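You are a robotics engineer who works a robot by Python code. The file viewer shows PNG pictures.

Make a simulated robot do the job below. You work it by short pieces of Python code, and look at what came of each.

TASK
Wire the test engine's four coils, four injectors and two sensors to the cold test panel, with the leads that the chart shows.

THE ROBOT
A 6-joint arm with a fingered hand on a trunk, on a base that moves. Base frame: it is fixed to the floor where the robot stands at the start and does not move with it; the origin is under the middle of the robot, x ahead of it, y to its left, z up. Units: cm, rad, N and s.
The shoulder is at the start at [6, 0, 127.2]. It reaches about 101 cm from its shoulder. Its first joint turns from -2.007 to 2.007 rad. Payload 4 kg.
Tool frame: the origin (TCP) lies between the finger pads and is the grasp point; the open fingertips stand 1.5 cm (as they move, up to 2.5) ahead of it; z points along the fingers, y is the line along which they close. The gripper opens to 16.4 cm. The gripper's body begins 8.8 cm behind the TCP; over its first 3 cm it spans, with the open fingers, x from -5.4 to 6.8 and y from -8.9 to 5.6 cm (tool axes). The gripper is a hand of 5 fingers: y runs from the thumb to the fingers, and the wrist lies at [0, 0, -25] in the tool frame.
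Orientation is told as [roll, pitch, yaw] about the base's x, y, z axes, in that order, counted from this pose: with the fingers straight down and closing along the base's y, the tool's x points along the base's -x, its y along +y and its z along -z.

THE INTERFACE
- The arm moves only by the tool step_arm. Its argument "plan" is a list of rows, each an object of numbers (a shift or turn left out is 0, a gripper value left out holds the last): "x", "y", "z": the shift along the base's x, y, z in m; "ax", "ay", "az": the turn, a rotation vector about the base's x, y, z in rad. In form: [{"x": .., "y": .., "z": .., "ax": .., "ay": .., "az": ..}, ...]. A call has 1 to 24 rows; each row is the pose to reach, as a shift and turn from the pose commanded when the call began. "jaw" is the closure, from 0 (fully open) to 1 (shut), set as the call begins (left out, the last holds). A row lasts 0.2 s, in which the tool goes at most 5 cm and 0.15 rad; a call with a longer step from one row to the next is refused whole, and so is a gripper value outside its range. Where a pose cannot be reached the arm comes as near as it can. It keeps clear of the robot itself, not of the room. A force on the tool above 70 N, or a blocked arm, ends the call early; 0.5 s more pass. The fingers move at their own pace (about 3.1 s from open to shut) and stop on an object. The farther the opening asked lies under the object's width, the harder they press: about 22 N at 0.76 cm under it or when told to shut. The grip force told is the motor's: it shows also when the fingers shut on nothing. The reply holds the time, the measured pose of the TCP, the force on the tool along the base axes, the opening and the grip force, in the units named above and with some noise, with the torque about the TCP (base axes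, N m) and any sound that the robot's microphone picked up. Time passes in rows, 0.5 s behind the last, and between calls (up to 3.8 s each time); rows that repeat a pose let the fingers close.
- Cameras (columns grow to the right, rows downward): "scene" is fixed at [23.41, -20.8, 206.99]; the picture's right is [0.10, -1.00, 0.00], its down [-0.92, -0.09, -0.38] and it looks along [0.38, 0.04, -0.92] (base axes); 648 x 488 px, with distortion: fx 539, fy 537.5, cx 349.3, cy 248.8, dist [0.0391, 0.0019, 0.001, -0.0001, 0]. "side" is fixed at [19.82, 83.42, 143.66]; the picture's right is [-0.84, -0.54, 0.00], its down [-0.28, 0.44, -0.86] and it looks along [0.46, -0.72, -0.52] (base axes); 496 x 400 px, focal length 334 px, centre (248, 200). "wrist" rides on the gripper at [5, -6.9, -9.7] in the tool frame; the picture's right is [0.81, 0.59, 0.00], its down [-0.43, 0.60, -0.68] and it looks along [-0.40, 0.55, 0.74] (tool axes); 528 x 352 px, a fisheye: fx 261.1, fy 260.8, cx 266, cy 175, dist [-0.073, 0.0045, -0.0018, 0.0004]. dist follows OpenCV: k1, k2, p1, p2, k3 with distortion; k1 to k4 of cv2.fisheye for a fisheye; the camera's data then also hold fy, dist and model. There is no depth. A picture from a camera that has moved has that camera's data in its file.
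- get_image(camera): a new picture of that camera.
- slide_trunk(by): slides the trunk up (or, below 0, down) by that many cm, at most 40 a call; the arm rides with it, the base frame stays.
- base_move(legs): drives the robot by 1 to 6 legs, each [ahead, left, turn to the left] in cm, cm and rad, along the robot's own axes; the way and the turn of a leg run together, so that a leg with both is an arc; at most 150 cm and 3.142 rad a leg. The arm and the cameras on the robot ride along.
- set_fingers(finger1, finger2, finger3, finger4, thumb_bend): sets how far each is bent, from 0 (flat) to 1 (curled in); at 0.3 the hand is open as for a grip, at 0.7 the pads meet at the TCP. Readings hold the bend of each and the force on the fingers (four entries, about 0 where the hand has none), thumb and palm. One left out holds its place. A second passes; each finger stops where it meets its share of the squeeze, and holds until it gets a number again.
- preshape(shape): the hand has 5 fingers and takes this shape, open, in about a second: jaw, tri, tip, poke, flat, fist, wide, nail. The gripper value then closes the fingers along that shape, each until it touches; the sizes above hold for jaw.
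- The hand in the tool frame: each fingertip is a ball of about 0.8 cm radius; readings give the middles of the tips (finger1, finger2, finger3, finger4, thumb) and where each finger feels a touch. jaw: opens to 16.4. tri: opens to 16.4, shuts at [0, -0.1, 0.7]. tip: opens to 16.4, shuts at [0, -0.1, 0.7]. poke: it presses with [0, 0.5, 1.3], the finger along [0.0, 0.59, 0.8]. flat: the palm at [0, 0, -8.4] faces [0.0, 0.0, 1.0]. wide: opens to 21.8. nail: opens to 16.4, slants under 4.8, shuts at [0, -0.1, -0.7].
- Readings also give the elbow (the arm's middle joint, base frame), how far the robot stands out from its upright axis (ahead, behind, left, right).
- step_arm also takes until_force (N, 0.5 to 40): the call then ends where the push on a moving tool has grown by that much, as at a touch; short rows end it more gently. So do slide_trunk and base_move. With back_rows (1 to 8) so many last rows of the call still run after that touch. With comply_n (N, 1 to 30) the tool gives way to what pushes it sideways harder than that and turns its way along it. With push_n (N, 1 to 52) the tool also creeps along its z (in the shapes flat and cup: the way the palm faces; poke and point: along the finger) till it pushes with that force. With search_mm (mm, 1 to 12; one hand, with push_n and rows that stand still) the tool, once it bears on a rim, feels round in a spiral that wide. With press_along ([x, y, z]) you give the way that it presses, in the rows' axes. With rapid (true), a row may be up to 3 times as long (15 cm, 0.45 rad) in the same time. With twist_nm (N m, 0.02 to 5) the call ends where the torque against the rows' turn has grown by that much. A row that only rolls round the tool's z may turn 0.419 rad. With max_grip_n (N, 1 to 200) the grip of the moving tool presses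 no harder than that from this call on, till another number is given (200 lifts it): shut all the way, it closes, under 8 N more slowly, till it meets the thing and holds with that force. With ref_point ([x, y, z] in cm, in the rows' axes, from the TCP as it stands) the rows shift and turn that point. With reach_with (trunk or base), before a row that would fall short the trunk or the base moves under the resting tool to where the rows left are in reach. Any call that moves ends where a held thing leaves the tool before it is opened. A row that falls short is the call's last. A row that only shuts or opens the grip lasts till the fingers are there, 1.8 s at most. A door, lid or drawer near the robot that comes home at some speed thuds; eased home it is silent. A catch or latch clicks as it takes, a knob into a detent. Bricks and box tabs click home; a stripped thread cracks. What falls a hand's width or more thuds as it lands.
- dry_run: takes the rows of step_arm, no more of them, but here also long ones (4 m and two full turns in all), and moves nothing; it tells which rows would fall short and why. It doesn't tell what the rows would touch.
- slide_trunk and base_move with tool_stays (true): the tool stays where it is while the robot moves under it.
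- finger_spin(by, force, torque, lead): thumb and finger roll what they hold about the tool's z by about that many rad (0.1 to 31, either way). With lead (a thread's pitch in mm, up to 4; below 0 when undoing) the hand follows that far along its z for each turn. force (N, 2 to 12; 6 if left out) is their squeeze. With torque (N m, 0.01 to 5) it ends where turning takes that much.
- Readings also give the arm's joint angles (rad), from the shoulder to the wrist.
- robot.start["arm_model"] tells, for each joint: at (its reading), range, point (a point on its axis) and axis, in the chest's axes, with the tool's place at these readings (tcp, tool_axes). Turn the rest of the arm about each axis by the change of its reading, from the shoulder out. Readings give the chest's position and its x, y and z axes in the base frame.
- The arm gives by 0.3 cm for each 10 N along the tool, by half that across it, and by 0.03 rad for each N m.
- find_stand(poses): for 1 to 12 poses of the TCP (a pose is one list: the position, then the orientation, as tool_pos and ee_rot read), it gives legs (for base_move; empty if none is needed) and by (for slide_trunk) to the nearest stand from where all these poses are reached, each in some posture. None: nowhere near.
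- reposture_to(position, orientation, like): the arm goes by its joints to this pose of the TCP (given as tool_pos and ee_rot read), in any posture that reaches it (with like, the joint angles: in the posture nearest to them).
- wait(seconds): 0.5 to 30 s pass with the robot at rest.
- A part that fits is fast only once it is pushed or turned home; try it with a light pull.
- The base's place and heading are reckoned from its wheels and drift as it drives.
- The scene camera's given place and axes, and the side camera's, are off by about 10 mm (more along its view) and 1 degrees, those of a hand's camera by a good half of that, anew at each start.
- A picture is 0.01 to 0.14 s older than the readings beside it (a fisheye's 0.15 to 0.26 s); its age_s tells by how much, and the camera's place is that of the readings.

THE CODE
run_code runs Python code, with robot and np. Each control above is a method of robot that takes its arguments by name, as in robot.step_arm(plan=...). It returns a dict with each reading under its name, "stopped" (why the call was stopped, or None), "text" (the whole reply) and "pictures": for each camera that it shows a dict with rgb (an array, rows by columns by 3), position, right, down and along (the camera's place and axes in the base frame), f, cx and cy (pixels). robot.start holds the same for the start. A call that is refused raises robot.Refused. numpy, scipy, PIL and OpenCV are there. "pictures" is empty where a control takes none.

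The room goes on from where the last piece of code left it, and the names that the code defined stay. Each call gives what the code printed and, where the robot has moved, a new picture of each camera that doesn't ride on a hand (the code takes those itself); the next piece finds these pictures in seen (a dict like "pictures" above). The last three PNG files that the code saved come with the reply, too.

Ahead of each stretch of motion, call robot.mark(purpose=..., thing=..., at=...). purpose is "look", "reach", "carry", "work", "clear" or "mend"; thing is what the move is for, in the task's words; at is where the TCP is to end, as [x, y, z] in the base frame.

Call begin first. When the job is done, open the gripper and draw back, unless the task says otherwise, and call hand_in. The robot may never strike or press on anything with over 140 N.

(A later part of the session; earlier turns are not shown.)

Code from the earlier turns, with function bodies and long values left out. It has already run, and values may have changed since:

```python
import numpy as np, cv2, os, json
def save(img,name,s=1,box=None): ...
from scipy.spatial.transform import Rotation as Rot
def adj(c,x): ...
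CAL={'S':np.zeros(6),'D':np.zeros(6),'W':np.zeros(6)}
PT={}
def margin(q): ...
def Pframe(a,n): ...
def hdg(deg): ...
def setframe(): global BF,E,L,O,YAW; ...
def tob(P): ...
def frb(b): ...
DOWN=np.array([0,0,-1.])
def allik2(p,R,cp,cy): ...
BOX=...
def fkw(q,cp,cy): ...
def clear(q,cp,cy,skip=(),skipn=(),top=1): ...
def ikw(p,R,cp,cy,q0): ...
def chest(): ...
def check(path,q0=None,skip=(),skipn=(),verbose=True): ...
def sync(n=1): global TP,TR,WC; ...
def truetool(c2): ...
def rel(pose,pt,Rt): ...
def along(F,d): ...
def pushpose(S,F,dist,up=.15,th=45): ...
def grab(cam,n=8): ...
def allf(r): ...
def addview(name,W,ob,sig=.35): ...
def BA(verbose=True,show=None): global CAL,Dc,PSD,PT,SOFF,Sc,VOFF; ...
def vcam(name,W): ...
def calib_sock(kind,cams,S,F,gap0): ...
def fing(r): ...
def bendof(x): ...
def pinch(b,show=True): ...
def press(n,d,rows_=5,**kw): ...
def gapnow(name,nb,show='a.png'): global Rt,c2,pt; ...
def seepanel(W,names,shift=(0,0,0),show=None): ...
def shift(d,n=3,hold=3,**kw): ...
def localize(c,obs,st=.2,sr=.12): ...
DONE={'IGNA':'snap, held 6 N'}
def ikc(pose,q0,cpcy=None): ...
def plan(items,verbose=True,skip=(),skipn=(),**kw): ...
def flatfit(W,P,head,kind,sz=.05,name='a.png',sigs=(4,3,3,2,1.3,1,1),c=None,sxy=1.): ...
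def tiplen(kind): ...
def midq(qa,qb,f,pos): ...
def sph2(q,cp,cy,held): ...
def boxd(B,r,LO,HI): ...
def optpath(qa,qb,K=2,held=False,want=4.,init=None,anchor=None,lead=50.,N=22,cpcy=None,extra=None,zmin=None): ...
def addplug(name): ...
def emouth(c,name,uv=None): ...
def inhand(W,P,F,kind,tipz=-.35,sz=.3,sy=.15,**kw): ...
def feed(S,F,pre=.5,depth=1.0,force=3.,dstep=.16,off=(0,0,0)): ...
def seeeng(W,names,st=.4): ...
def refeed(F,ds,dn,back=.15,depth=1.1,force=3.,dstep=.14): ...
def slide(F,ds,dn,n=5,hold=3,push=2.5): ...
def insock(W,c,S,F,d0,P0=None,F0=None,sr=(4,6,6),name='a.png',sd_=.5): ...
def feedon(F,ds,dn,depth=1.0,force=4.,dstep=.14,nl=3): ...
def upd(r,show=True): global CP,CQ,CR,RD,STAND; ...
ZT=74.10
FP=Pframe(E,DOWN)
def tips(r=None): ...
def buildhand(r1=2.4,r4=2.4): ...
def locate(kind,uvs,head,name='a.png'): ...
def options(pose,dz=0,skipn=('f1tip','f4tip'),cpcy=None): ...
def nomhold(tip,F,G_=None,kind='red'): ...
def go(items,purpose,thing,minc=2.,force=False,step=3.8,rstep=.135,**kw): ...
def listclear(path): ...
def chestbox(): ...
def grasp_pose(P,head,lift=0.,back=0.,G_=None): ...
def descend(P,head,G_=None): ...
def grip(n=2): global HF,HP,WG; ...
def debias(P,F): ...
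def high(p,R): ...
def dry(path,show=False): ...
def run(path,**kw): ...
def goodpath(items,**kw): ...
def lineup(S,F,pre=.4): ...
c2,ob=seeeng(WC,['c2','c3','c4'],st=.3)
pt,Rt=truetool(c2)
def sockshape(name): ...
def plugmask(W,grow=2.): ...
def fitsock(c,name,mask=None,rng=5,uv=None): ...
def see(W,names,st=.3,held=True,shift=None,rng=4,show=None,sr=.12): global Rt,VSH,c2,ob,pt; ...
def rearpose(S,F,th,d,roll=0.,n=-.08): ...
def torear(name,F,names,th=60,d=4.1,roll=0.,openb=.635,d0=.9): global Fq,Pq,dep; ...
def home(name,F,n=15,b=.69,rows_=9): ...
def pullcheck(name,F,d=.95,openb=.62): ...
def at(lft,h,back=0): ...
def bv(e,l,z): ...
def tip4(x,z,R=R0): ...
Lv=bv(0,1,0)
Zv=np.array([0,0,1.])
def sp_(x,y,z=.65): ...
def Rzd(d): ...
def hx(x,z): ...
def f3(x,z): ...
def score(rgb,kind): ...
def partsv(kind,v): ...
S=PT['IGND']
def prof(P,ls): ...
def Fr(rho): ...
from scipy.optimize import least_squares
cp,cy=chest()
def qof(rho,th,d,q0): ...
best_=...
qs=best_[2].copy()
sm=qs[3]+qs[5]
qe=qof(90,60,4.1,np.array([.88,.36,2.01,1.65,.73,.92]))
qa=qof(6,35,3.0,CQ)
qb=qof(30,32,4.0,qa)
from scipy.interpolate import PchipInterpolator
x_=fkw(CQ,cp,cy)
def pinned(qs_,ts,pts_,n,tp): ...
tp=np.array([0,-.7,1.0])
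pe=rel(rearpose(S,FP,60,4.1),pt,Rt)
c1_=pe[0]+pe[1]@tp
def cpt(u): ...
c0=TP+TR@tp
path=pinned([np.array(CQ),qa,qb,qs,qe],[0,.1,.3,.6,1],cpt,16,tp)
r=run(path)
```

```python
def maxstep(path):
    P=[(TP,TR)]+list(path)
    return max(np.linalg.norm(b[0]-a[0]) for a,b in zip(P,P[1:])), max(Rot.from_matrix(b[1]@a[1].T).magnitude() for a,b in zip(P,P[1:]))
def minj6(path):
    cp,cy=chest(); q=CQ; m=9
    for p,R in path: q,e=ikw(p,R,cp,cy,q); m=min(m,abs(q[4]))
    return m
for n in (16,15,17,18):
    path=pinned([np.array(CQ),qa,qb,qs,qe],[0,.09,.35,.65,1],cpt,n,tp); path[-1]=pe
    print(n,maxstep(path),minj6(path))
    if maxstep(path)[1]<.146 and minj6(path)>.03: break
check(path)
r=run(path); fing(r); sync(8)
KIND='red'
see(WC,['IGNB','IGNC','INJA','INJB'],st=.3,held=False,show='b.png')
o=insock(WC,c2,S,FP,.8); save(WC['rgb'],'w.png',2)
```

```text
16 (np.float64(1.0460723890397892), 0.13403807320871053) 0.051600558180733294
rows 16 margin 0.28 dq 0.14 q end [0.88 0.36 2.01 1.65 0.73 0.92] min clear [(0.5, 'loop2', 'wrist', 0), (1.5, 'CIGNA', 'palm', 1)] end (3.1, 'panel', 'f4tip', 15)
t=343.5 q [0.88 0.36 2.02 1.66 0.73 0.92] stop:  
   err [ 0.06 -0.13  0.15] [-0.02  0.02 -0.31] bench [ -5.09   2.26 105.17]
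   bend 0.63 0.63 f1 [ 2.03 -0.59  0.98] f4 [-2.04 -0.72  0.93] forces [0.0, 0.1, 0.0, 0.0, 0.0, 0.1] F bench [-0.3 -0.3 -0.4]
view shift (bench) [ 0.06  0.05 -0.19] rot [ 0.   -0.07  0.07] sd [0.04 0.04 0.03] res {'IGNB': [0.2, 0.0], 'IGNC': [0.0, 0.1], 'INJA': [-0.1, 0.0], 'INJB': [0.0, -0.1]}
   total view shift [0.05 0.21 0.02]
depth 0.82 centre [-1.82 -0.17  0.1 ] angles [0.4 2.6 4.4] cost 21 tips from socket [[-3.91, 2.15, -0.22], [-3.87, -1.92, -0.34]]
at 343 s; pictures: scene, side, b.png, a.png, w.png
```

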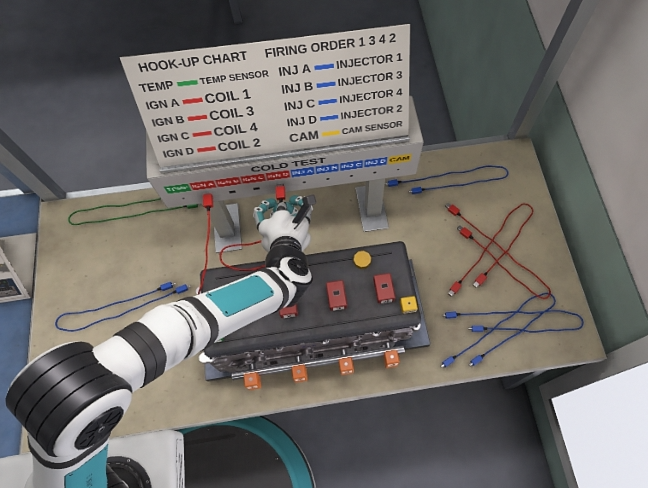

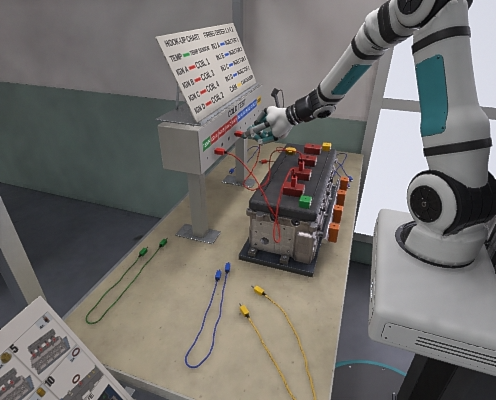

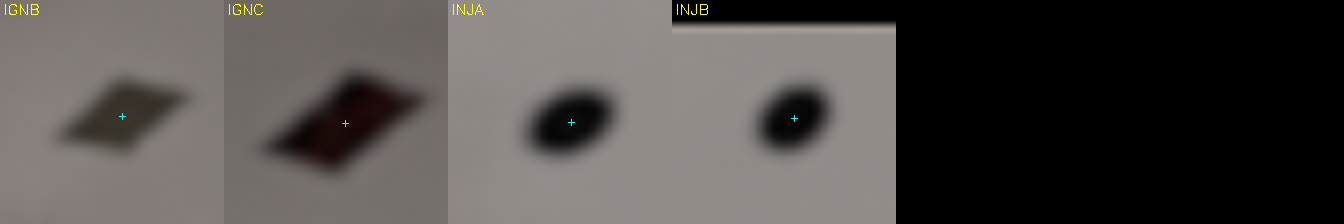

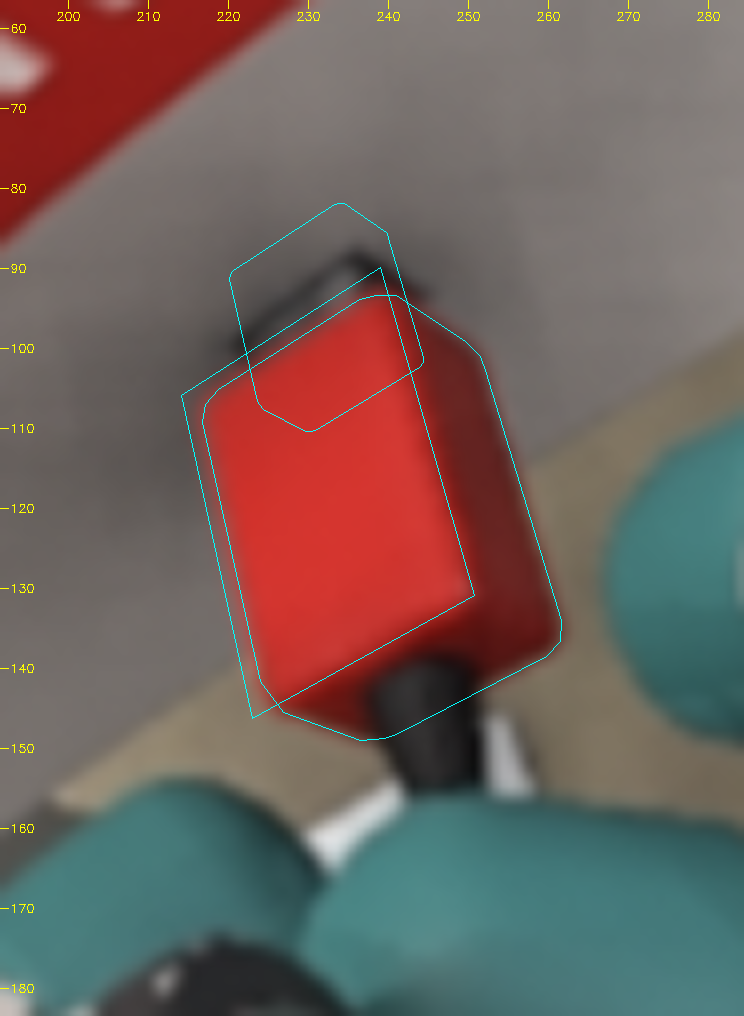

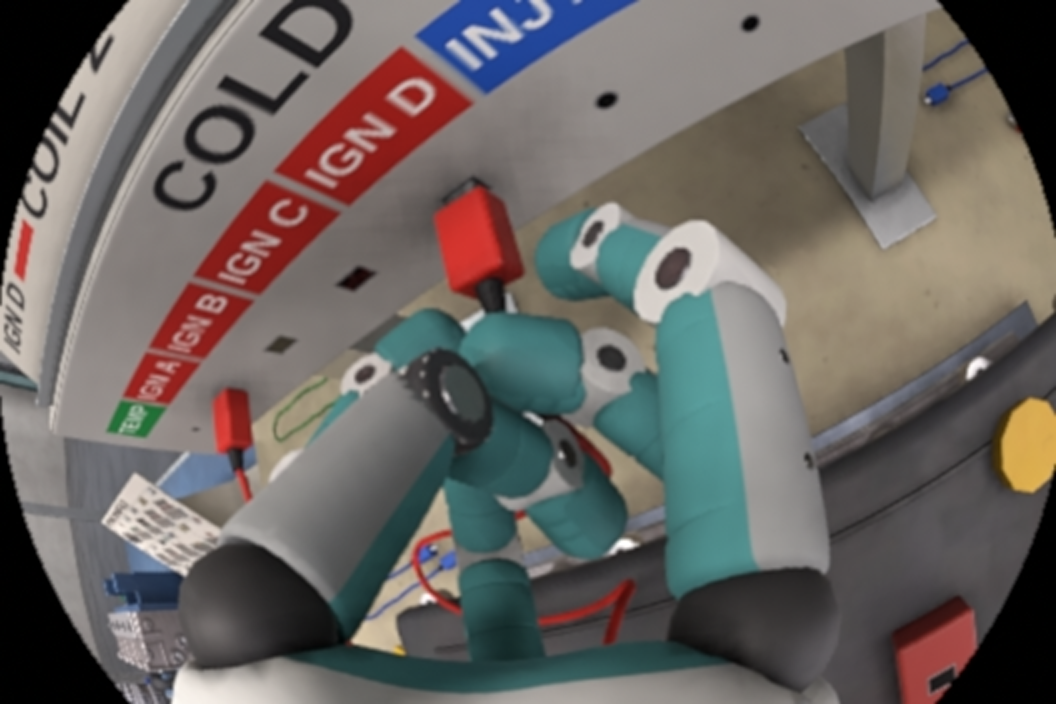

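```python
r=shift(-FP[:,1]*.25+FP[:,2]*.08-E*.1,n=1,hold=0)
home('IGND',FP,b=.695); sync(6); save(WC['rgb'],'w.png',5,(170,60,360,230))
```

```text
t=344.2 q [0.87 0.35 2.03 1.66 0.72 0.91] stop:  
   bend 0.63 0.63 f1 [ 2.03 -0.59  0.98] f4 [-2.04 -0.72  0.93] forces [0.0, 0.0, 0.0, 0.0, 0.1, 0.0] F bench [0.3 0.2 0. ]
   bench [ -5.12   2.55 105.07]
t=345.4 q [0.87 0.35 2.03 1.66 0.72 0.91] stop:  
   bend 0.69 0.69 f1 [ 0.97 -0.3   0.95] f4 [-1.01 -0.44  1.02] forces [0.0, 0.1, 0.1, 0.0, 0.1, 0.1] F bench [0.4 0.  0.1]
t=347.7 q [0.85 0.37 2.   1.67 0.71 0.93] stop:  ['touch: [[0.55, -0.22, 1.21], -, -, [-0.89, -0.3, 1.49], -]', 'heard: snap']
   bend 0.7 0.69 f1 [ 0.92 -0.05  0.89] f4 [-1.24  0.11  0.85] forces [9.8, 0.0, 0.0, 0.7, 0.0, 0.1] F bench [-8.3 -0.5  0.9]
   end force [-8.6  3.1 -3.9]
at 348 s; pictures: scene, side, w.png
```

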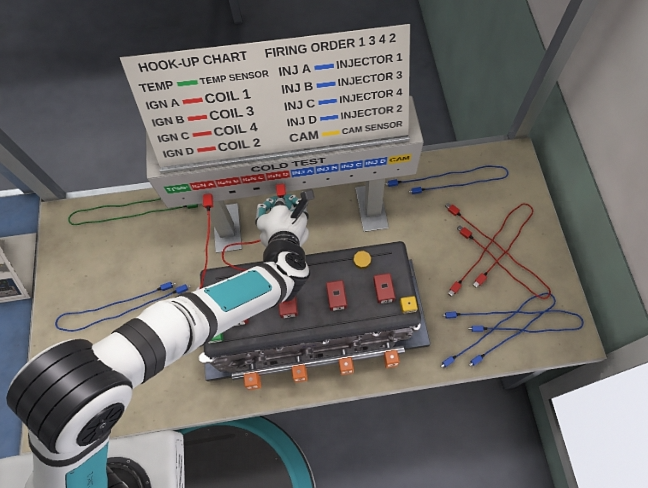

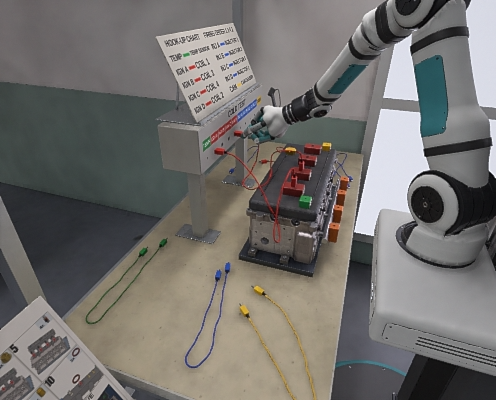

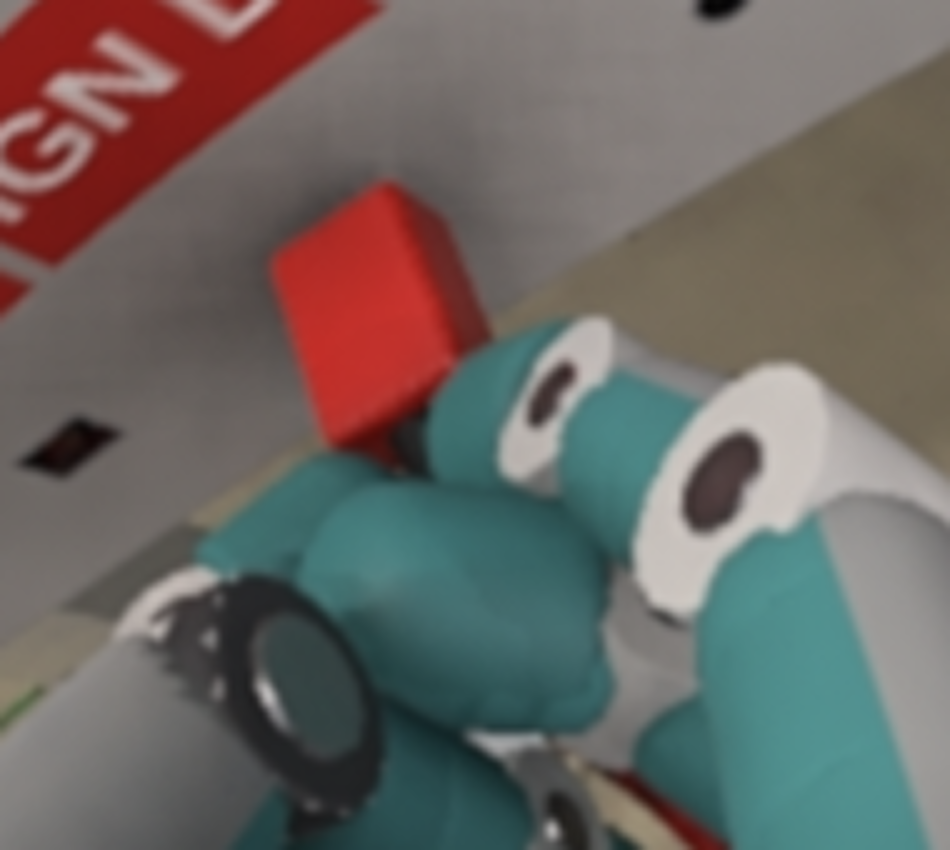

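```python
pullcheck('IGND',FP); sync(6); save(WC['rgb'],'w.png',5,(170,60,360,230))
S_=grab('scene',16); Sc_=adj(S_,CAL['S']); D_=grab('side',16); Dc_=adj(D_,CAL['D'])
KIND='green'
GA=locate('green',{'D':(143,251)},-89,'a.png'); GB=locate('green',{'D':(163,243)},-91,'b.png')
print(GA,GB,DONE)
```

```text
t=349.3 q [0.87 0.36 2.01 1.66 0.72 0.92] stop: stopped in row 5: the held thing left the tool; the commanded pose is now t ['touch: [[0.3, -0.26, 1.0], -, -, -, -]']
   bend 0.7 0.69 f1 [ 0.83 -0.1   1.04] f4 [-0.98 -0.19  0.95] forces [0.6, 0.1, 0.0, 0.0, 0.0, 0.0] F bench [0.4 0.1 0.3]
   bench [ -4.66   2.47 105.1 ]
   pull 0.4 N
t=350.4 q [0.87 0.36 2.01 1.66 0.72 0.92] stop:  
   bend 0.63 0.62 f1 [ 2.18 -0.69  0.94] f4 [-2.37 -0.75  1.  ] forces [0.0, 0.0, 0.0, 0.0, 0.1, 0.1] F bench [ 0.  -0.   0.3]
plug bench [18.5  34.77 74.95] head (bench) -89.7 res 0.03
plug bench [15.05 28.75 74.95] head (bench) -90.7 res 0.06
(array([90.6 , 33.75, 74.95]), np.float64(-75.99575258458721)) (array([88.68, 27.08, 74.95]), np.float64(-76.99741375370542)) {'IGNA': 'snap, held 6 N', 'c1': 'snap', 'c2': 'snap', 'IGND': 'snap'}
at 350 s; pictures: scene, side, w.png, a.png, b.png
```

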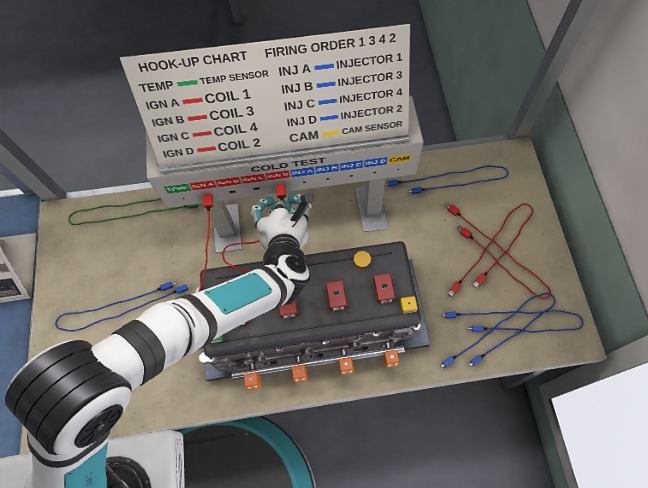

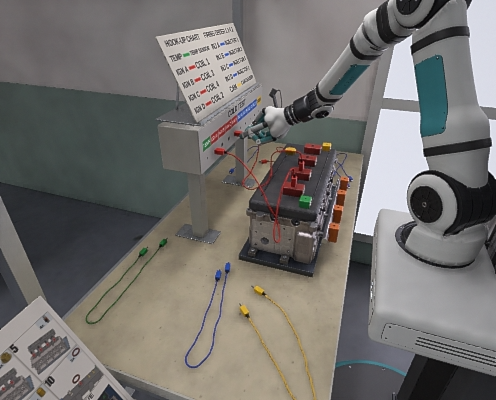

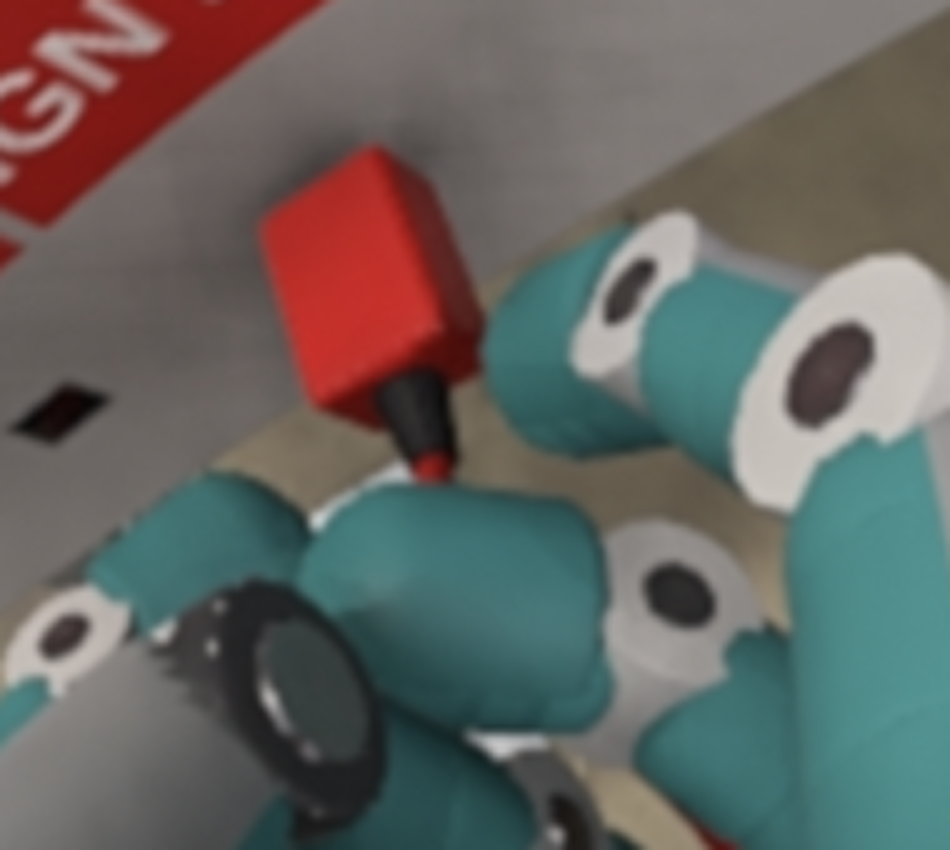

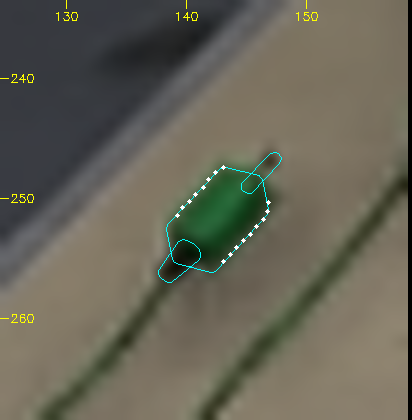

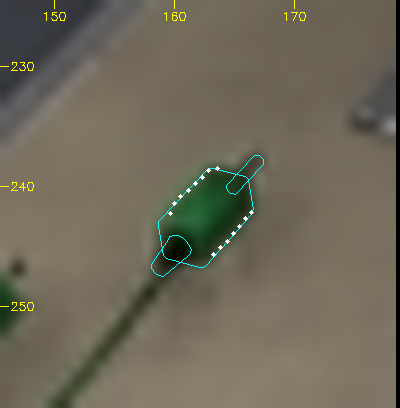

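```python
BOX['loop3']=([-16,8,93],[-6,18,100])
def rep(nm,pose,dzs=(0,),cpcy=None):
    for dz in dzs:
        print(nm,'dz',dz); cb=BOX['chest']; BOX['chest']=(np.array(cb[0])+[0,0,dz],np.array(cb[1])+[0,0,dz]); options(pose,dz,cpcy=cpcy); BOX['chest']=cb
rep('ga',grasp_pose(*GA),(0,-8)); rep('gb',grasp_pose(*GB),(0,-8))
rep('TEMP',nomhold(PT['TEMP']+E*.9,FP,kind='green'),(0,))
rep('TEMPrear',rearpose(PT['TEMP'],FP,60,3.4),(0,))
for h in (-135,-95,-60,-20,20):
    F=Pframe(DOWN,hdg(h+YAW)); rep('temp %d'%h,nomhold(PT['temp']+DOWN*.9,F,kind='green'),(0,))
```

```text
ga dz 0
ga dz -8
gb dz 0
   [-0.09  1.44  0.67 -0.66  1.19 -1.17] m 0.22 [(1.3, 'table', 'f2dip'), (6.5, 'postL', 'cam')]
   [-0.09  1.44  0.67  2.48 -1.19  1.97] m 0.22 [(1.3, 'table', 'f3dip'), (6.5, 'postL', 'cam')]
gb dz -8
   [-0.09  1.26  0.81 -0.65  1.22 -1.2 ] m 0.19 [(1.3, 'table', 'f2dip'), (6.5, 'postL', 'cam')]
   [-0.09  1.26  0.81  2.49 -1.22  1.94] m 0.19 [(1.3, 'table', 'f3dip'), (6.5, 'postL', 'cam')]
TEMP dz 0
   [0.38 0.09 2.12 0.56 0.41 2.31] m 0.41 [(1.0, 'PIGNA', 'f1dip'), (2.2, 'panel', 'f4dip')]
   [ 0.38  0.09  2.12 -2.59 -0.41 -0.83] m 0.28 [(1.0, 'PIGNA', 'f1dip'), (2.3, 'panel', 'f4dip')]
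TEMPrear dz 0
   [0.47 0.08 2.41 2.24 0.52 0.59] m 0.16 [(0.5, 'PIGNA', 'f1dip'), (0.8, 'CIGNA', 'f2pip')]
   [ 0.47  0.08  2.41 -0.9  -0.52 -2.56] m 0.16 [(0.5, 'PIGNA', 'f1dip'), (0.8, 'CIGNA', 'f2pip')]
temp -135 dz 0
   [ 0.07  0.38  2.12 -0.67  1.44  2.67] m -0.02 [(-1.4, 'loop2', 'f1pip'), (1.7, 'loop1', 'cam')]
   [ 0.07  0.38  2.12  2.47 -1.44 -0.48] m -0.02 [(-1.4, 'loop2', 'f1pip'), (1.7, 'loop1', 'cam')]
temp -95 dz 0
   [-0.11  0.11  2.52 -1.09  1.13  2.58] m 0.05 [(-0.9, 'loop2', 'f1pip'), (2.6, 'temp', 'f4dip')]
   [-0.11  0.11  2.52  2.05 -1.13 -0.56] m 0.05 [(-0.9, 'loop2', 'f1pip'), (2.6, 'temp', 'f4dip')]
temp -60 dz 0
   [-0.03 -0.22  2.88 -1.68  0.81  2.54] m -0.31 [(2.2, 'loop2', 'f1dip'), (2.7, 'temp', 'f1dip')]
   [-0.03 -0.22  2.88  1.46 -0.81 -0.61] m -0.31 [(2.2, 'loop2', 'f1dip'), (2.7, 'temp', 'f1dip')]
temp -20 dz 0
   [ 0.87 -0.4   3.    2.22  0.54 -2.62] m -0.44 [(2.6, 'temp', 'f4dip'), (4.0, 'c1', 'f4dip')]
   [ 0.87 -0.4   3.   -0.92 -0.54  0.53] m -0.44 [(2.6, 'temp', 'f4dip'), (4.0, 'c1', 'f4dip')]
temp 20 dz 0
   [ 1.23  0.01  2.64  1.25  1.04 -2.56] m -0.07 [(2.4, 'c1', 'f4dip'), (2.6, 'temp', 'f1dip')]
   [ 1.23  0.01  2.64 -1.9  -1.04  0.58] m -0.07 [(2.4, 'c1', 'f4dip'), (2.6, 'temp', 'f1dip')]
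at 350 s; pictures: none, as the robot has not moved
```

```python
BOX['loop2']=([-22,14,93],[-18,24,100])
def bestopt(pose,dz=0,cpcy=None,skipn=('f1tip','f4tip'),skip=('table',)):
    cp,cy=cpcy or chest(); cp=cp+Zv*dz; cb=BOX['chest']; BOX['chest']=(np.array(cb[0])+[0,0,dz],np.array(cb[1])+[0,0,dz]); out=[]
    for s in allik2(pose[0],pose[1],cp,cy):
        q=np.array(s[0] if isinstance(s,tuple) else s)
        out.append((round(float(margin(q).min()),2),q.round(2).tolist(),clear(q,cp,cy,skip=skip,skipn=skipn,top=1)[0]))
    BOX['chest']=cb
    return sorted(out,key=lambda x:-x[0])
def row(nm,pose,dzs,**kw):
    print('%-14s'%nm,' | '.join(('%5.2f %4.1f %-6s'%(o[0][0],o[0][2][0],o[0][2][1]) if o else '%-17s'%'  --') for o in (bestopt(pose,dz,**kw) for dz in dzs)))
dzs=(0,10,18,25,33); print(dzs)
for h in (-150,-120,-95,-70,-45,-20,10,40,70):
    F=Pframe(DOWN,hdg(h+YAW)); row('temp %d'%h,nomhold(PT['temp']+DOWN*.9,F,kind='green'),dzs); row('   rear',rearpose(PT['temp'],F,60,3.4),dzs)
for ro in (0,-20,-35,20):
    F=Rot.from_rotvec(E*np.radians(ro)).as_matrix()@FP
    row('TEMP roll %d'%ro,nomhold(PT['TEMP']+E*.9,F,kind='green'),dzs); row('   rear',rearpose(PT['TEMP'],F,60,3.4),dzs)
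row('INJA',nomhold(PT['INJA']+E*.6,FP,kind='blue'),dzs); row('   rear',rearpose(PT['INJA'],FP,60,3.4),dzs)
for h in (-100,-75,-50,-20,15,45,75):
    F=Pframe(DOWN,hdg(h+YAW)); row('i1 %d'%h,nomhold(PT['i1']+DOWN*.6,F,kind='blue'),dzs); row('   rear',rearpose(PT['i1'],F,60,3.4),dzs)
```

```text
(0, 10, 18, 25, 33)
Traceback (most recent call last):
  File "code212", line 14, in <module>
    F=Pframe(DOWN,hdg(h+YAW)); row('temp %d'%h,nomhold(PT['temp']+DOWN*.9,F,kind='green'),dzs); row('   rear',rearpose(PT['temp'],F,60,3.4),dzs)
                               ~~~^^^^^^^^^^^^^^^^^^^^^^^^^^^^^^^^^^^^^^^^^^^^^^^^^^^^^^^^^^^^
  File "code212", line 11, in row
    print('%-14s'%nm,' | '.join(('%5.2f %4.1f %-6s'%(o[0][0],o[0][2][0],o[0][2][1]) if o else '%-17s'%'  --') for o in (bestopt(pose,dz,**kw) for dz in dzs)))
                     ~~~~~~~~~~^^^^^^^^^^^^^^^^^^^^^^^^^^^^^^^^^^^^^^^^^^^^^^^^^^^^^^^^^^^^^^^^^^^^^^^^^^^^^^^^^^^^^^^^^^^^^^^^^^^^^^^^^^^^^^^^^^^^^^^^^^^^^^
  File "code212", line 11, in <genexpr>
    print('%-14s'%nm,' | '.join(('%5.2f %4.1f %-6s'%(o[0][0],o[0][2][0],o[0][2][1]) if o else '%-17s'%'  --') for o in (bestopt(pose,dz,**kw) for dz in dzs)))
                                                             ~~~~~~~^^^
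TypeError: 'float' object is not subscriptable
at 350 s; pictures: none, as the robot has not moved
```

```python
def bestopt(pose,dz=0,cpcy=None,skipn=('f1tip','f4tip'),skip=('table',)):
    cp,cy=cpcy or chest(); cp=cp+Zv*dz; cb=BOX['chest']; BOX['chest']=(np.array(cb[0])+[0,0,dz],np.array(cb[1])+[0,0,dz]); out=[]
    for s in allik2(pose[0],pose[1],cp,cy):
        q=np.array(s[0] if isinstance(s,tuple) else s)
        out.append((round(float(margin(q).min()),2),q.round(2).tolist(),clear(q,cp,cy,skip=skip,skipn=skipn,top=2)[0]))
    BOX['chest']=cb
    return sorted(out,key=lambda x:-x[0])
print(dzs)
for h in (-150,-120,-95,-70,-45,-20,10,40,70):
    F=Pframe(DOWN,hdg(h+YAW)); row('temp %d'%h,nomhold(PT['temp']+DOWN*.9,F,kind='green'),dzs); row('   rear',rearpose(PT['temp'],F,60,3.4),dzs)
for ro in (0,-20,-35,20):
    F=Rot.from_rotvec(E*np.radians(ro)).as_matrix()@FP
    row('TEMP roll %d'%ro,nomhold(PT['TEMP']+E*.9,F,kind='green'),dzs); row('   rear',rearpose(PT['TEMP'],F,60,3.4),dzs)
row('INJA',nomhold(PT['INJA']+E*.6,FP,kind='blue'),dzs); row('   rear',rearpose(PT['INJA'],FP,60,3.4),dzs)
for h in (-100,-75,-50,-20,15,45,75):
    F=Pframe(DOWN,hdg(h+YAW)); row('i1 %d'%h,nomhold(PT['i1']+DOWN*.6,F,kind='blue'),dzs); row('   rear',rearpose(PT['i1'],F,60,3.4),dzs)
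```

```text
(0, 10, 18, 25, 33)
temp -150      -0.13 -0.5 loop2  |  0.04 -0.5 loop2  |  0.15 -0.5 loop2  |  0.22 -0.5 loop2  |  0.26 -0.5 loop2 
   rear         0.18  1.5 Pc1    |  0.35  1.5 Pc1    |  0.24  1.5 Pc1    |  0.29  1.5 Pc1    |  0.37  1.5 Pc1   
temp -120       0.09 -0.4 loop2  |  0.25 -0.4 loop2  |  0.34 -0.4 loop2  |  0.40 -0.4 loop2  |  0.44 -0.4 loop2 
   rear         0.24  1.5 loop2  |  0.20  1.5 loop2  |  0.22  1.5 loop2  |  0.29  1.5 loop2  |  0.41  1.5 loop2 
temp -95        0.05  0.6 loop2  |  0.08  0.6 loop2  |  0.17  0.6 loop2  |  0.29  0.6 loop2  |  0.45  0.6 loop2 
   rear         0.08  1.7 loop2  |  0.04  1.7 loop2  |  0.07  1.7 loop2  |  0.14  1.7 loop2  |  0.27  1.7 loop2 
temp -70       -0.21  2.6 loop2  | -0.17  2.6 loop2  | -0.06  2.6 loop2  |  0.08  2.6 loop2  |  0.27  2.6 loop2 
   rear        -0.06  2.5 loop2  | -0.11  2.5 loop2  | -0.08  2.5 loop2  |  0.01  2.5 loop2  |  0.15  2.5 loop2 
temp -45       -0.43  2.9 temp   | -0.36  2.2 chest  | -0.21  1.4 chest  | -0.06  2.2 chest  | -0.11  2.9 temp  
   rear        -0.15  3.8 loop2  | -0.21  3.8 loop2  | -0.17  3.8 loop2  | -0.08  3.8 loop2  |  0.08  3.8 loop2 
temp -20       -0.44  2.6 temp   | -0.37 -1.1 chest  | -0.22 -3.4 chest  | -0.08 -0.8 chest  | -0.13  2.0 chest 
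   rear        -0.16  3.9 Pc1    | -0.21  3.9 Pc1    | -0.17  3.9 Pc1    | -0.08  3.9 Pc1    |  0.07  3.9 Pc1   
temp 10        -0.18  2.5 temp   | -0.13  1.7 chest  | -0.03  0.8 chest  |  0.11  1.7 chest  |  0.29  2.5 temp  
   rear        -0.04  3.3 Pc1    | -0.09  3.3 Pc1    | -0.06  3.3 Pc1    |  0.02  3.3 Pc1    |  0.16  3.3 Pc1   
temp 40         0.14  1.9 c1     |  0.17  1.9 c1     |  0.25  1.9 c1     |  0.36  1.9 c1     |  0.48  1.9 c1    
   rear         0.13  2.1 Pc1    |  0.09  2.1 Pc1    |  0.12  2.1 Pc1    |  0.19  2.1 Pc1    |  0.32  2.1 Pc1   
temp 70        -0.01  0.3 Pc1    |  0.15  0.3 Pc1    |  0.25  0.3 Pc1    |  0.32  0.3 Pc1    |  0.37  0.3 Pc1   
   rear         0.27  0.1 Pc1    |  0.28  0.1 Pc1    |  0.31  0.1 Pc1    |  0.37  0.1 Pc1    |  0.48  0.1 Pc1   
TEMP roll 0     0.41  1.0 PIGNA  |  0.38  1.0 PIGNA  |  0.38  1.0 PIGNA  |  0.42  1.0 PIGNA  |  0.26  1.0 PIGNA 
   rear         0.16  0.5 PIGNA  |  0.15  0.5 PIGNA  |  0.21  0.5 PIGNA  |  0.20  0.5 PIGNA  |  0.17  0.5 PIGNA 
TEMP roll -20   0.37  2.3 PIGNA  |  0.31  2.2 panel  |  0.32  2.2 panel  |  0.37  2.2 panel  |  0.47  2.2 panel 
   rear         0.06  1.1 CIGNA  |  0.11  1.1 CIGNA  |  0.17  1.1 CIGNA  |  0.26  1.1 CIGNA  |  0.22  1.1 CIGNA 
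TEMP roll -35   0.33  2.2 panel  |  0.29  2.2 panel  |  0.31  2.2 panel  |  0.38  2.2 panel  |  0.49  2.2 panel 
   rear         0.07  1.7 CIGNA  |  0.09  1.7 CIGNA  |  0.17  1.7 CIGNA  |  0.20  1.7 CIGNA  |  0.11  1.7 CIGNA 
TEMP roll 20    0.51 -0.3 PIGNA  |  0.48 -0.3 PIGNA  |  0.49 -0.3 PIGNA  |  0.54 -0.3 PIGNA  |  0.63 -0.3 PIGNA 
   rear         0.22 -0.2 PIGNA  |  0.22 -0.2 PIGNA  |  0.28 -0.2 PIGNA  |  0.38 -0.2 PIGNA  |  0.32 -0.2 PIGNA 
INJA            0.67  1.0 PIGND  |  0.82  1.0 PIGND  |  0.90  1.0 PIGND  |  0.94  1.0 PIGND  |  0.98  1.0 PIGND 
   rear         0.65  0.5 PIGND  |  0.63  0.5 PIGND  |  0.60  0.5 PIGND  |  0.57  0.5 PIGND  |  0.54  0.5 PIGND 
i1 -100        -0.10 -1.5 engine |  0.05 -1.5 engine |  0.21 -1.5 engine |  0.38 -1.5 engine |  0.43 -1.5 engine
   rear        -0.12 -0.9 engine | -0.06 -0.9 engine |  0.06 -0.9 engine |  0.20 -0.9 engine |  0.39 -0.9 engine
i1 -75         -0.33  1.0 elugs  | -0.14  1.0 elugs  |  0.06  1.0 elugs  |  0.11  1.0 elugs  |  0.12  1.0 elugs 
   rear        -0.26  0.6 engine | -0.18  0.6 engine | -0.05  0.6 engine |  0.11  0.6 engine |  0.30  0.6 engine
i1 -50         -0.45 -2.2 chest  | -0.24 -5.3 chest  | -0.32 -0.8 chest  | -0.33  2.3 chest  | -0.28  2.8 i1    
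   rear        -0.32  1.4 engine | -0.23 -0.5 chest  | -0.09 -0.6 chest  |  0.07  1.4 engine |  0.27  1.4 engine
i1 -20         -0.31 -2.0 chest  | -0.12 -4.6 chest  |  0.07  0.8 chest  |  0.16  2.5 i1     |  0.17  2.5 i1    
   rear        -0.24  2.1 chest  | -0.17 -1.0 chest  | -0.04 -1.0 chest  |  0.11  2.0 chest  |  0.31  2.2 engine
i1 15           0.03  2.5 i1     |  0.16  2.5 i1     |  0.31  2.5 i1     |  0.38  2.5 i1     |  0.38  2.5 i1    
   rear        -0.05  2.4 engine |  0.01  2.3 engine |  0.12  2.3 engine |  0.26  2.4 engine |  0.44  2.3 engine
i1 45           0.24  2.8 i1     |  0.37  2.8 i1     |  0.43  2.8 i1     |  0.46  2.8 i1     |  0.46  2.8 i1    
   rear         0.14  1.5 engine |  0.19  1.5 engine |  0.29  1.5 engine |  0.41  1.5 engine |  0.58  1.5 engine
i1 75           0.06  1.0 elugs  |  0.20  1.0 elugs  |  0.24  1.0 elugs  |  0.25  1.0 elugs  |  0.25  1.0 elugs 
   rear         0.27  0.6 engine |  0.20  0.6 engine |  0.28  0.6 engine |  0.35  0.6 engine |  0.41  0.6 engine
at 350 s; pictures: none, as the robot has not moved
```

```python
XG=-.65
PP,PH=GB; PP=PP.copy(); PP[2]=ZT+.65
q1=np.array(ikc((TP-E*2.5+Zv*5,TR),CQ))
qg=np.array(ikc(grasp_pose(PP,PH,4,2),np.array([-.09,1.44,.67,2.48,-1.19,1.97]))); print(q1,qg)
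qg2=np.array(ikc(grasp_pose(PP-E*1.5,PH,10,6),qg))
K_=optpath(q1,qg2,K=2,held=False,want=7)
path=goodpath([q1]+K_+[qg2,qg]); listclear(path)
```

```text
[0.91 0.24 2.04 1.52 0.75 1.07] [-0.11  1.35  0.73  2.49 -1.22  1.97]
   opt cost 1926.9, 7 s
rows 58 margin 0.09 dq 0.15 q end [-0.11  1.35  0.73  2.49 -1.22  1.97] min clear [(-5.1, 'postL', 'wrist', 30), (-5.0, 'postL', 'hous', 31)] end (4.2, 'table', 'f1tip', 57)
   way [[-6, 3, 107], [-17, -13, 118], [-26, -27, 121], [-10, -22, 103], [4, -11, 85], [19, 7, 78], [28, 30, 83], [29, 46, 92], [22, 33, 90], [13, 36, 85]] min|j6| 0.020
0 [ -6.   3. 107.] [0.88 0.31 2.03 1.6  0.73 0.97] [(1.3, 'PIGND', 'f1tip'), (1.8, 'CIGND', 'f2dip')]
2 [ -9.  -0. 111.] [0.99 0.25 2.03 1.56 0.81 1.17] [(5.4, 'PIGND', 'f4tip'), (6.1, 'CIGND', 'f3dip')]
4 [-13.  -6. 115.] [1.12 0.28 1.99 1.68 0.95 1.27] [(10.4, 'panel', 'f4tip'), (11.5, 'CIGND', 'f3pip')]
6 [-17. -13. 118.] [1.25 0.33 1.93 1.81 1.08 1.34] [(15.4, 'panel', 'f4tip'), (16.0, 'ch1', 'f4tip')]
8 [-22. -18. 122.] [1.36 0.38 1.87 1.94 1.2  1.4 ] [(20.2, 'c4', 'kn'), (20.5, 'cam', 'kn')]
10 [-28. -23. 125.] [1.46 0.44 1.8  2.06 1.31 1.48] [(22.7, 'cam', 'kn'), (23.2, 'c4', 'kn')]
12 [-26. -27. 121.] [1.43 0.57 1.68 2.05 1.27 1.68] [(18.9, 'cam', 'kn'), (19.6, 'c4', 'kn')]
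14 [-20. -26. 115.] [1.35 0.65 1.62 1.97 1.15 1.8 ] [(13.8, 'cam', 'kn'), (13.9, 'c4', 'kn')]
16 [-15. -25. 109.] [1.26 0.72 1.57 1.88 1.02 1.9 ] [(9.0, 'c4', 'kn'), (9.5, 'cam', 'kn')]
18 [-10. -22. 103.] [1.16 0.78 1.53 1.79 0.88 1.99] [(4.5, 'c4', 'kn'), (5.6, 'engine', 'f2pip')]
20 [ -5. -19.  97.] [1.05 0.84 1.49 1.69 0.72 2.08] [(0.9, 'oil', 'kn'), (1.3, 'engine', 'f1pip')]
22 [ -0. -15.  91.] [0.93 0.91 1.45 1.57 0.55 2.18] [(-0.2, 'engine', 'lobe'), (0.2, 'oil', 'palm')]
24 [  4. -11.  85.] [0.79 0.98 1.4  1.44 0.35 2.28] [(1.1, 'engine', 'hous'), (2.3, 'oil', 'hous')]
26 [ 9. -5. 80.] [0.63 1.06 1.35 1.29 0.11 2.38] [(-4.8, 'CIGND', 'wrist'), (-1.2, 'PIGND', 'wrist')]
28 [14.  1. 78.] [ 0.45  1.14  1.3   1.11 -0.14  2.51] [(-2.8, 'loop3', 'fore'), (-2.1, 'CIGNA', 'fore')]
30 [19.  7. 78.] [ 0.3   1.21  1.25  0.97 -0.37  2.6 ] [(-5.1, 'postL', 'wrist'), (-0.8, 'CIGNA', 'fore')]
32 [23. 15. 79.] [ 0.17  1.27  1.21  0.85 -0.56  2.68] [(-1.2, 'postL', 'hous'), (0.1, 'panel', 'fore')]
34 [26. 22. 80.] [ 0.06  1.31  1.18  0.74 -0.72  2.74] [(3.1, 'table', 'f2pip'), (4.2, 'loop1', 'fore')]
36 [28. 30. 83.] [-0.04  1.36  1.14  0.65 -0.87  2.8 ] [(4.7, 'table', 'f2pip'), (7.8, 'loop1', 'fore')]
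38 [29. 39. 85.] [-0.13  1.39  1.11  0.56 -1.01  2.85] [(5.6, 'table', 'wrist'), (11.6, 'loop1', 'fore')]
40 [29. 47. 88.] [-0.22  1.43  1.06  0.48 -1.14  2.89] [(4.6, 'table', 'wrist'), (8.0, 'frameL', 'kn')]
42 [29. 46. 92.] [-0.25  1.42  1.    0.59 -1.22  2.85] [(6.6, 'frameL', 'hous'), (6.6, 'table', 'wrist')]
44 [28. 40. 93.] [-0.24  1.39  0.99  0.9  -1.23  2.74] [(6.2, 'frameL', 'wrist'), (8.9, 'board2', 'wrist')]
46 [25. 36. 92.] [-0.24  1.35  0.98  1.2  -1.24  2.62] [(5.5, 'frameL', 'wrist'), (9.3, 'board2', 'wrist')]
48 [22. 33. 90.] [-0.23  1.31  0.97  1.5  -1.25  2.5 ] [(5.2, 'frameL', 'wrist'), (8.6, 'panel', 'cam')]
50 [18. 32. 88.] [-0.22  1.28  0.96  1.81 -1.25  2.37] [(5.3, 'frameL', 'wrist'), (8.0, 'panel', 'cam')]
52 [15. 33. 86.] [-0.21  1.24  0.94  2.12 -1.26  2.24] [(5.7, 'frameL', 'wrist'), (8.1, 'panel', 'cam')]
54 [13. 36. 85.] [-0.19  1.2   0.92  2.42 -1.26  2.09] [(5.6, 'frameL', 'wrist'), (8.3, 'panel', 'cam')]
56 [15. 33. 81.] [-0.13  1.31  0.77  2.5  -1.23  1.98] [(5.8, 'table', 'f4tip'), (7.7, 'panel', 'cam')]
at 350 s; pictures: none, as the robot has not moved
```

```python
def qpos(bpos,wr,q0=None,cpcy=None):
    """arm joints that put the TCP at a bench position with the given wrist joints"""
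    cp,cy=cpcy or chest(); P=frb(np.array(bpos,float)); q0=np.array(CQ if q0 is None else q0)
    r=least_squares(lambda x: fkw(np.r_[x,wr],cp,cy)[0]-P,q0[:3]); return np.r_[r.x,wr]
wa=qpos([-13,16,116],[1.8,.2,1.3],q1); wb=qpos([-6,36,106],[2.15,-.55,1.65],wa)
print(wa,wb)
K_=optpath(q1,qg2,K=2,held=False,want=7,init=[wa,wb])
path=goodpath([q1]+K_+[qg2,qg]); listclear(path)
```

```text
[ 0.57 -0.35  2.49  1.8   0.2   1.3 ] [-0.17  0.    2.26  2.15 -0.55  1.65]
   opt cost 17.3, 7 s
rows 26 margin 0.11 dq 0.22 q end [-0.11  1.35  0.73  2.49 -1.22  1.97] min clear [(1.0, 'PIGND', 'f4tip', 0), (4.2, 'PIGND', 'f1tip', 1)] end (4.2, 'table', 'f1tip', 25)
   way [[-6, 2, 107], [-8, 4, 113], [-9, 5, 115], [-12, 7, 116], [-14, 12, 116], [-12, 19, 113], [-11, 26, 110], [-9, 33, 107], [-3, 35, 103], [3, 37, 99], [9, 37, 94], [13, 37, 87], [15, 33, 81]] min|j6| 0.029
0 [ -6.   2. 107.] [0.89 0.32 2.02 1.6  0.74 0.97] [(1.0, 'PIGND', 'f4tip'), (1.4, 'CIGND', 'f3dip')]
2 [ -8.   4. 113.] [0.86 0.11 2.11 1.54 0.61 1.16] [(5.4, 'panel', 'f4tip'), (6.9, 'ch1', 'f4tip')]
4 [ -9.   5. 115.] [ 0.71 -0.05  2.21  1.61  0.23  1.23] [(6.2, 'panel', 'f4tip'), (7.5, 'ch1', 'f4tip')]
6 [-12.   7. 116.] [ 0.53 -0.16  2.31  1.65 -0.18  1.32] [(8.8, 'panel', 'f4tip'), (10.1, 'ch1', 'f4tip')]
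8 [-14.  12. 116.] [ 0.28 -0.21  2.34  1.81 -0.6   1.43] [(10.7, 'panel', 'f4dip'), (11.0, 'PIGNA', 'f4tip')]
10 [-12.  19. 113.] [ 0.06 -0.12  2.27  2.   -0.81  1.51] [(7.1, 'PIGNA', 'f4tip'), (8.4, 'CIGNA', 'f4tip')]
12 [-11.  26. 110.] [-0.1  -0.    2.18  2.18 -0.95  1.58] [(7.1, 'panel', 'f4dip'), (8.0, 'PIGNA', 'f4tip')]
14 [ -9.  33. 107.] [-0.22  0.16  2.04  2.35 -1.08  1.66] [(8.0, 'panel', 'f4tip'), (10.2, 'loop1', 'f1tip')]
16 [ -3.  35. 103.] [-0.23  0.43  1.76  2.43 -1.17  1.79] [(6.6, 'panel', 'f4tip'), (8.8, 'loop1', 'f1tip')]
18 [ 3. 37. 99.] [-0.22  0.66  1.49  2.47 -1.21  1.88] [(6.7, 'panel', 'cam'), (9.8, 'ch1', 'cam')]
20 [ 9. 37. 94.] [-0.2   0.9   1.21  2.49 -1.25  1.96] [(7.6, 'panel', 'cam'), (8.0, 'frameL', 'wrist')]
22 [13. 37. 87.] [-0.18  1.13  0.94  2.51 -1.26  2.01] [(6.1, 'frameL', 'wrist'), (7.4, 'panel', 'cam')]
24 [15. 33. 81.] [-0.13  1.32  0.76  2.5  -1.24  1.99] [(5.5, 'table', 'f1tip'), (7.9, 'panel', 'cam')]
at 350 s; pictures: scene, side
```

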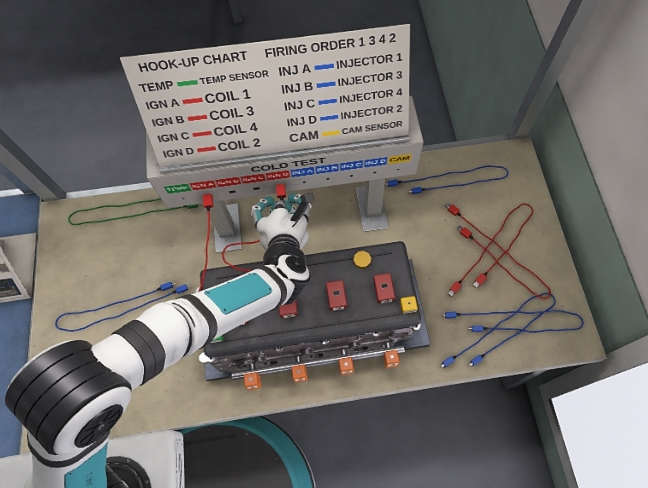

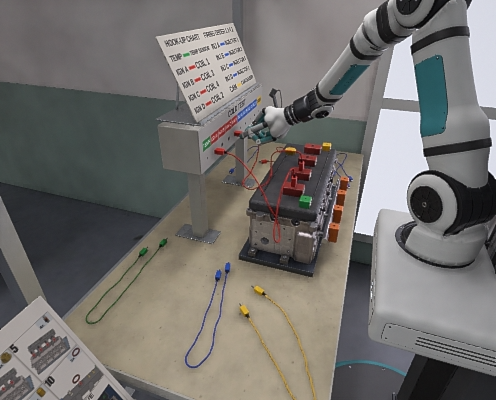

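```python
robot.mark(purpose='reach',thing='green lead, first plug',at=grasp_pose(PP,PH)[0].round(1).tolist())
r=run(path); fing(r); sync(8); save(WC['rgb'],'w.png',2)
if r['arrived']:
    o=flatfit(WC,PP,PH,'green'); PP,PH=o[:2]; WGa=WC
```

```text
t=353.6 q [-0.09  0.    2.17  2.18 -0.96  1.57] stop:  
t=356.8 q [-0.11  1.34  0.74  2.49 -1.23  1.97] stop:  
   err [0.15 0.03 0.15] [ 0.01  0.06 -0.04] bench [15.24 32.33 79.63]
   bend 0.62 0.62 f1 [ 2.35 -0.81  0.99] f4 [-2.37 -0.67  1.08] forces [0.1, 0.0, 0.0, 0.1, 0.1, 0.0] F bench [ 0.4  0.5 -0.2]
flat: bench [15.29 28.9  74.78] head -76.0 (bench -89.7) moved [0.2  0.2  0.03 1.04] sd [0.02 0.02 0.05 0.38] cost 10
at 357 s; pictures: scene, side, w.png, a.png
```

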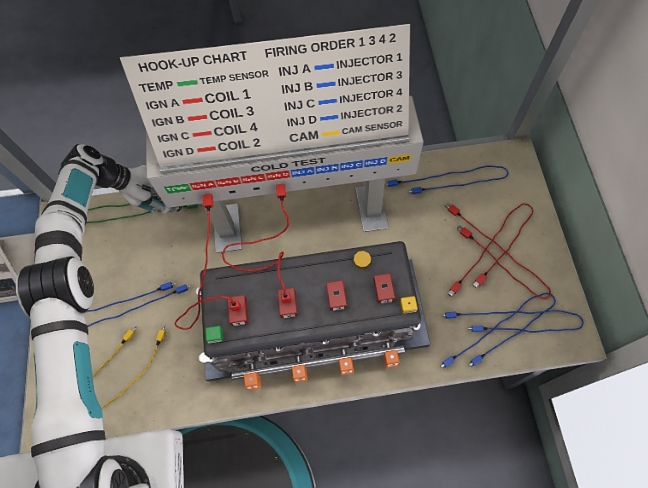

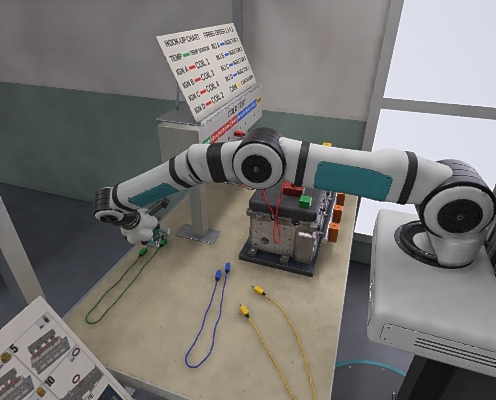

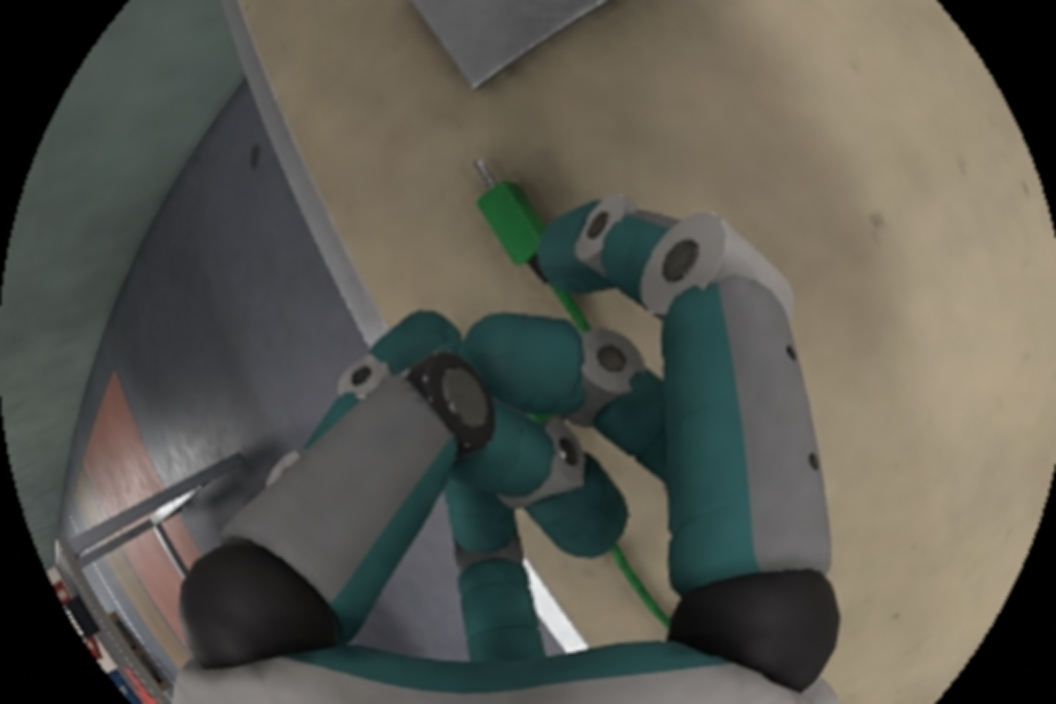

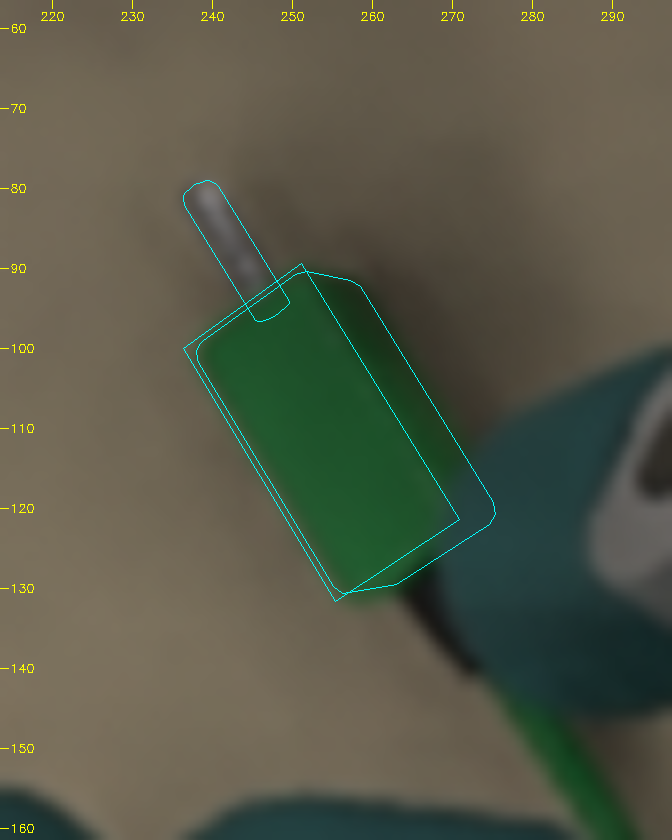

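```python
PP,PH,o_,h_=descend(PP,PH); WGb=WC
flatfit(WC,PP,PH,'green')
```

```text
t=358.4 q [-0.09  1.41  0.72  2.47 -1.16  1.98] stop:  
   err [-0.12  0.04  0.1 ] [-0.24 -0.16  0.19] bench [15.17 30.56 75.58]
   bend 0.62 0.62 f1 [ 2.35 -0.79  0.88] f4 [-2.37 -0.67  1.08] forces [0.0, 0.0, 0.0, 0.1, 0.0, 0.0] F bench [-0.   0.2 -0.6]
flat: bench [15.29 28.77 74.76] head -74.1 (bench -87.8) moved [ 0.03 -0.13  0.01  1.87] sd [0.03 0.02 0.05 0.81] cost 8
   tips in plug frame [[-0.71, 2.43, -0.55], [-0.56, -2.28, -0.33]] over bench [1.21 0.99]
flat: bench [15.29 28.77 74.76] head -74.1 (bench -87.8) moved [ 0.   -0.    0.01  0.02] sd [0.03 0.02 0.05 0.81] cost 8
at 358 s; pictures: scene, side, a.png
```

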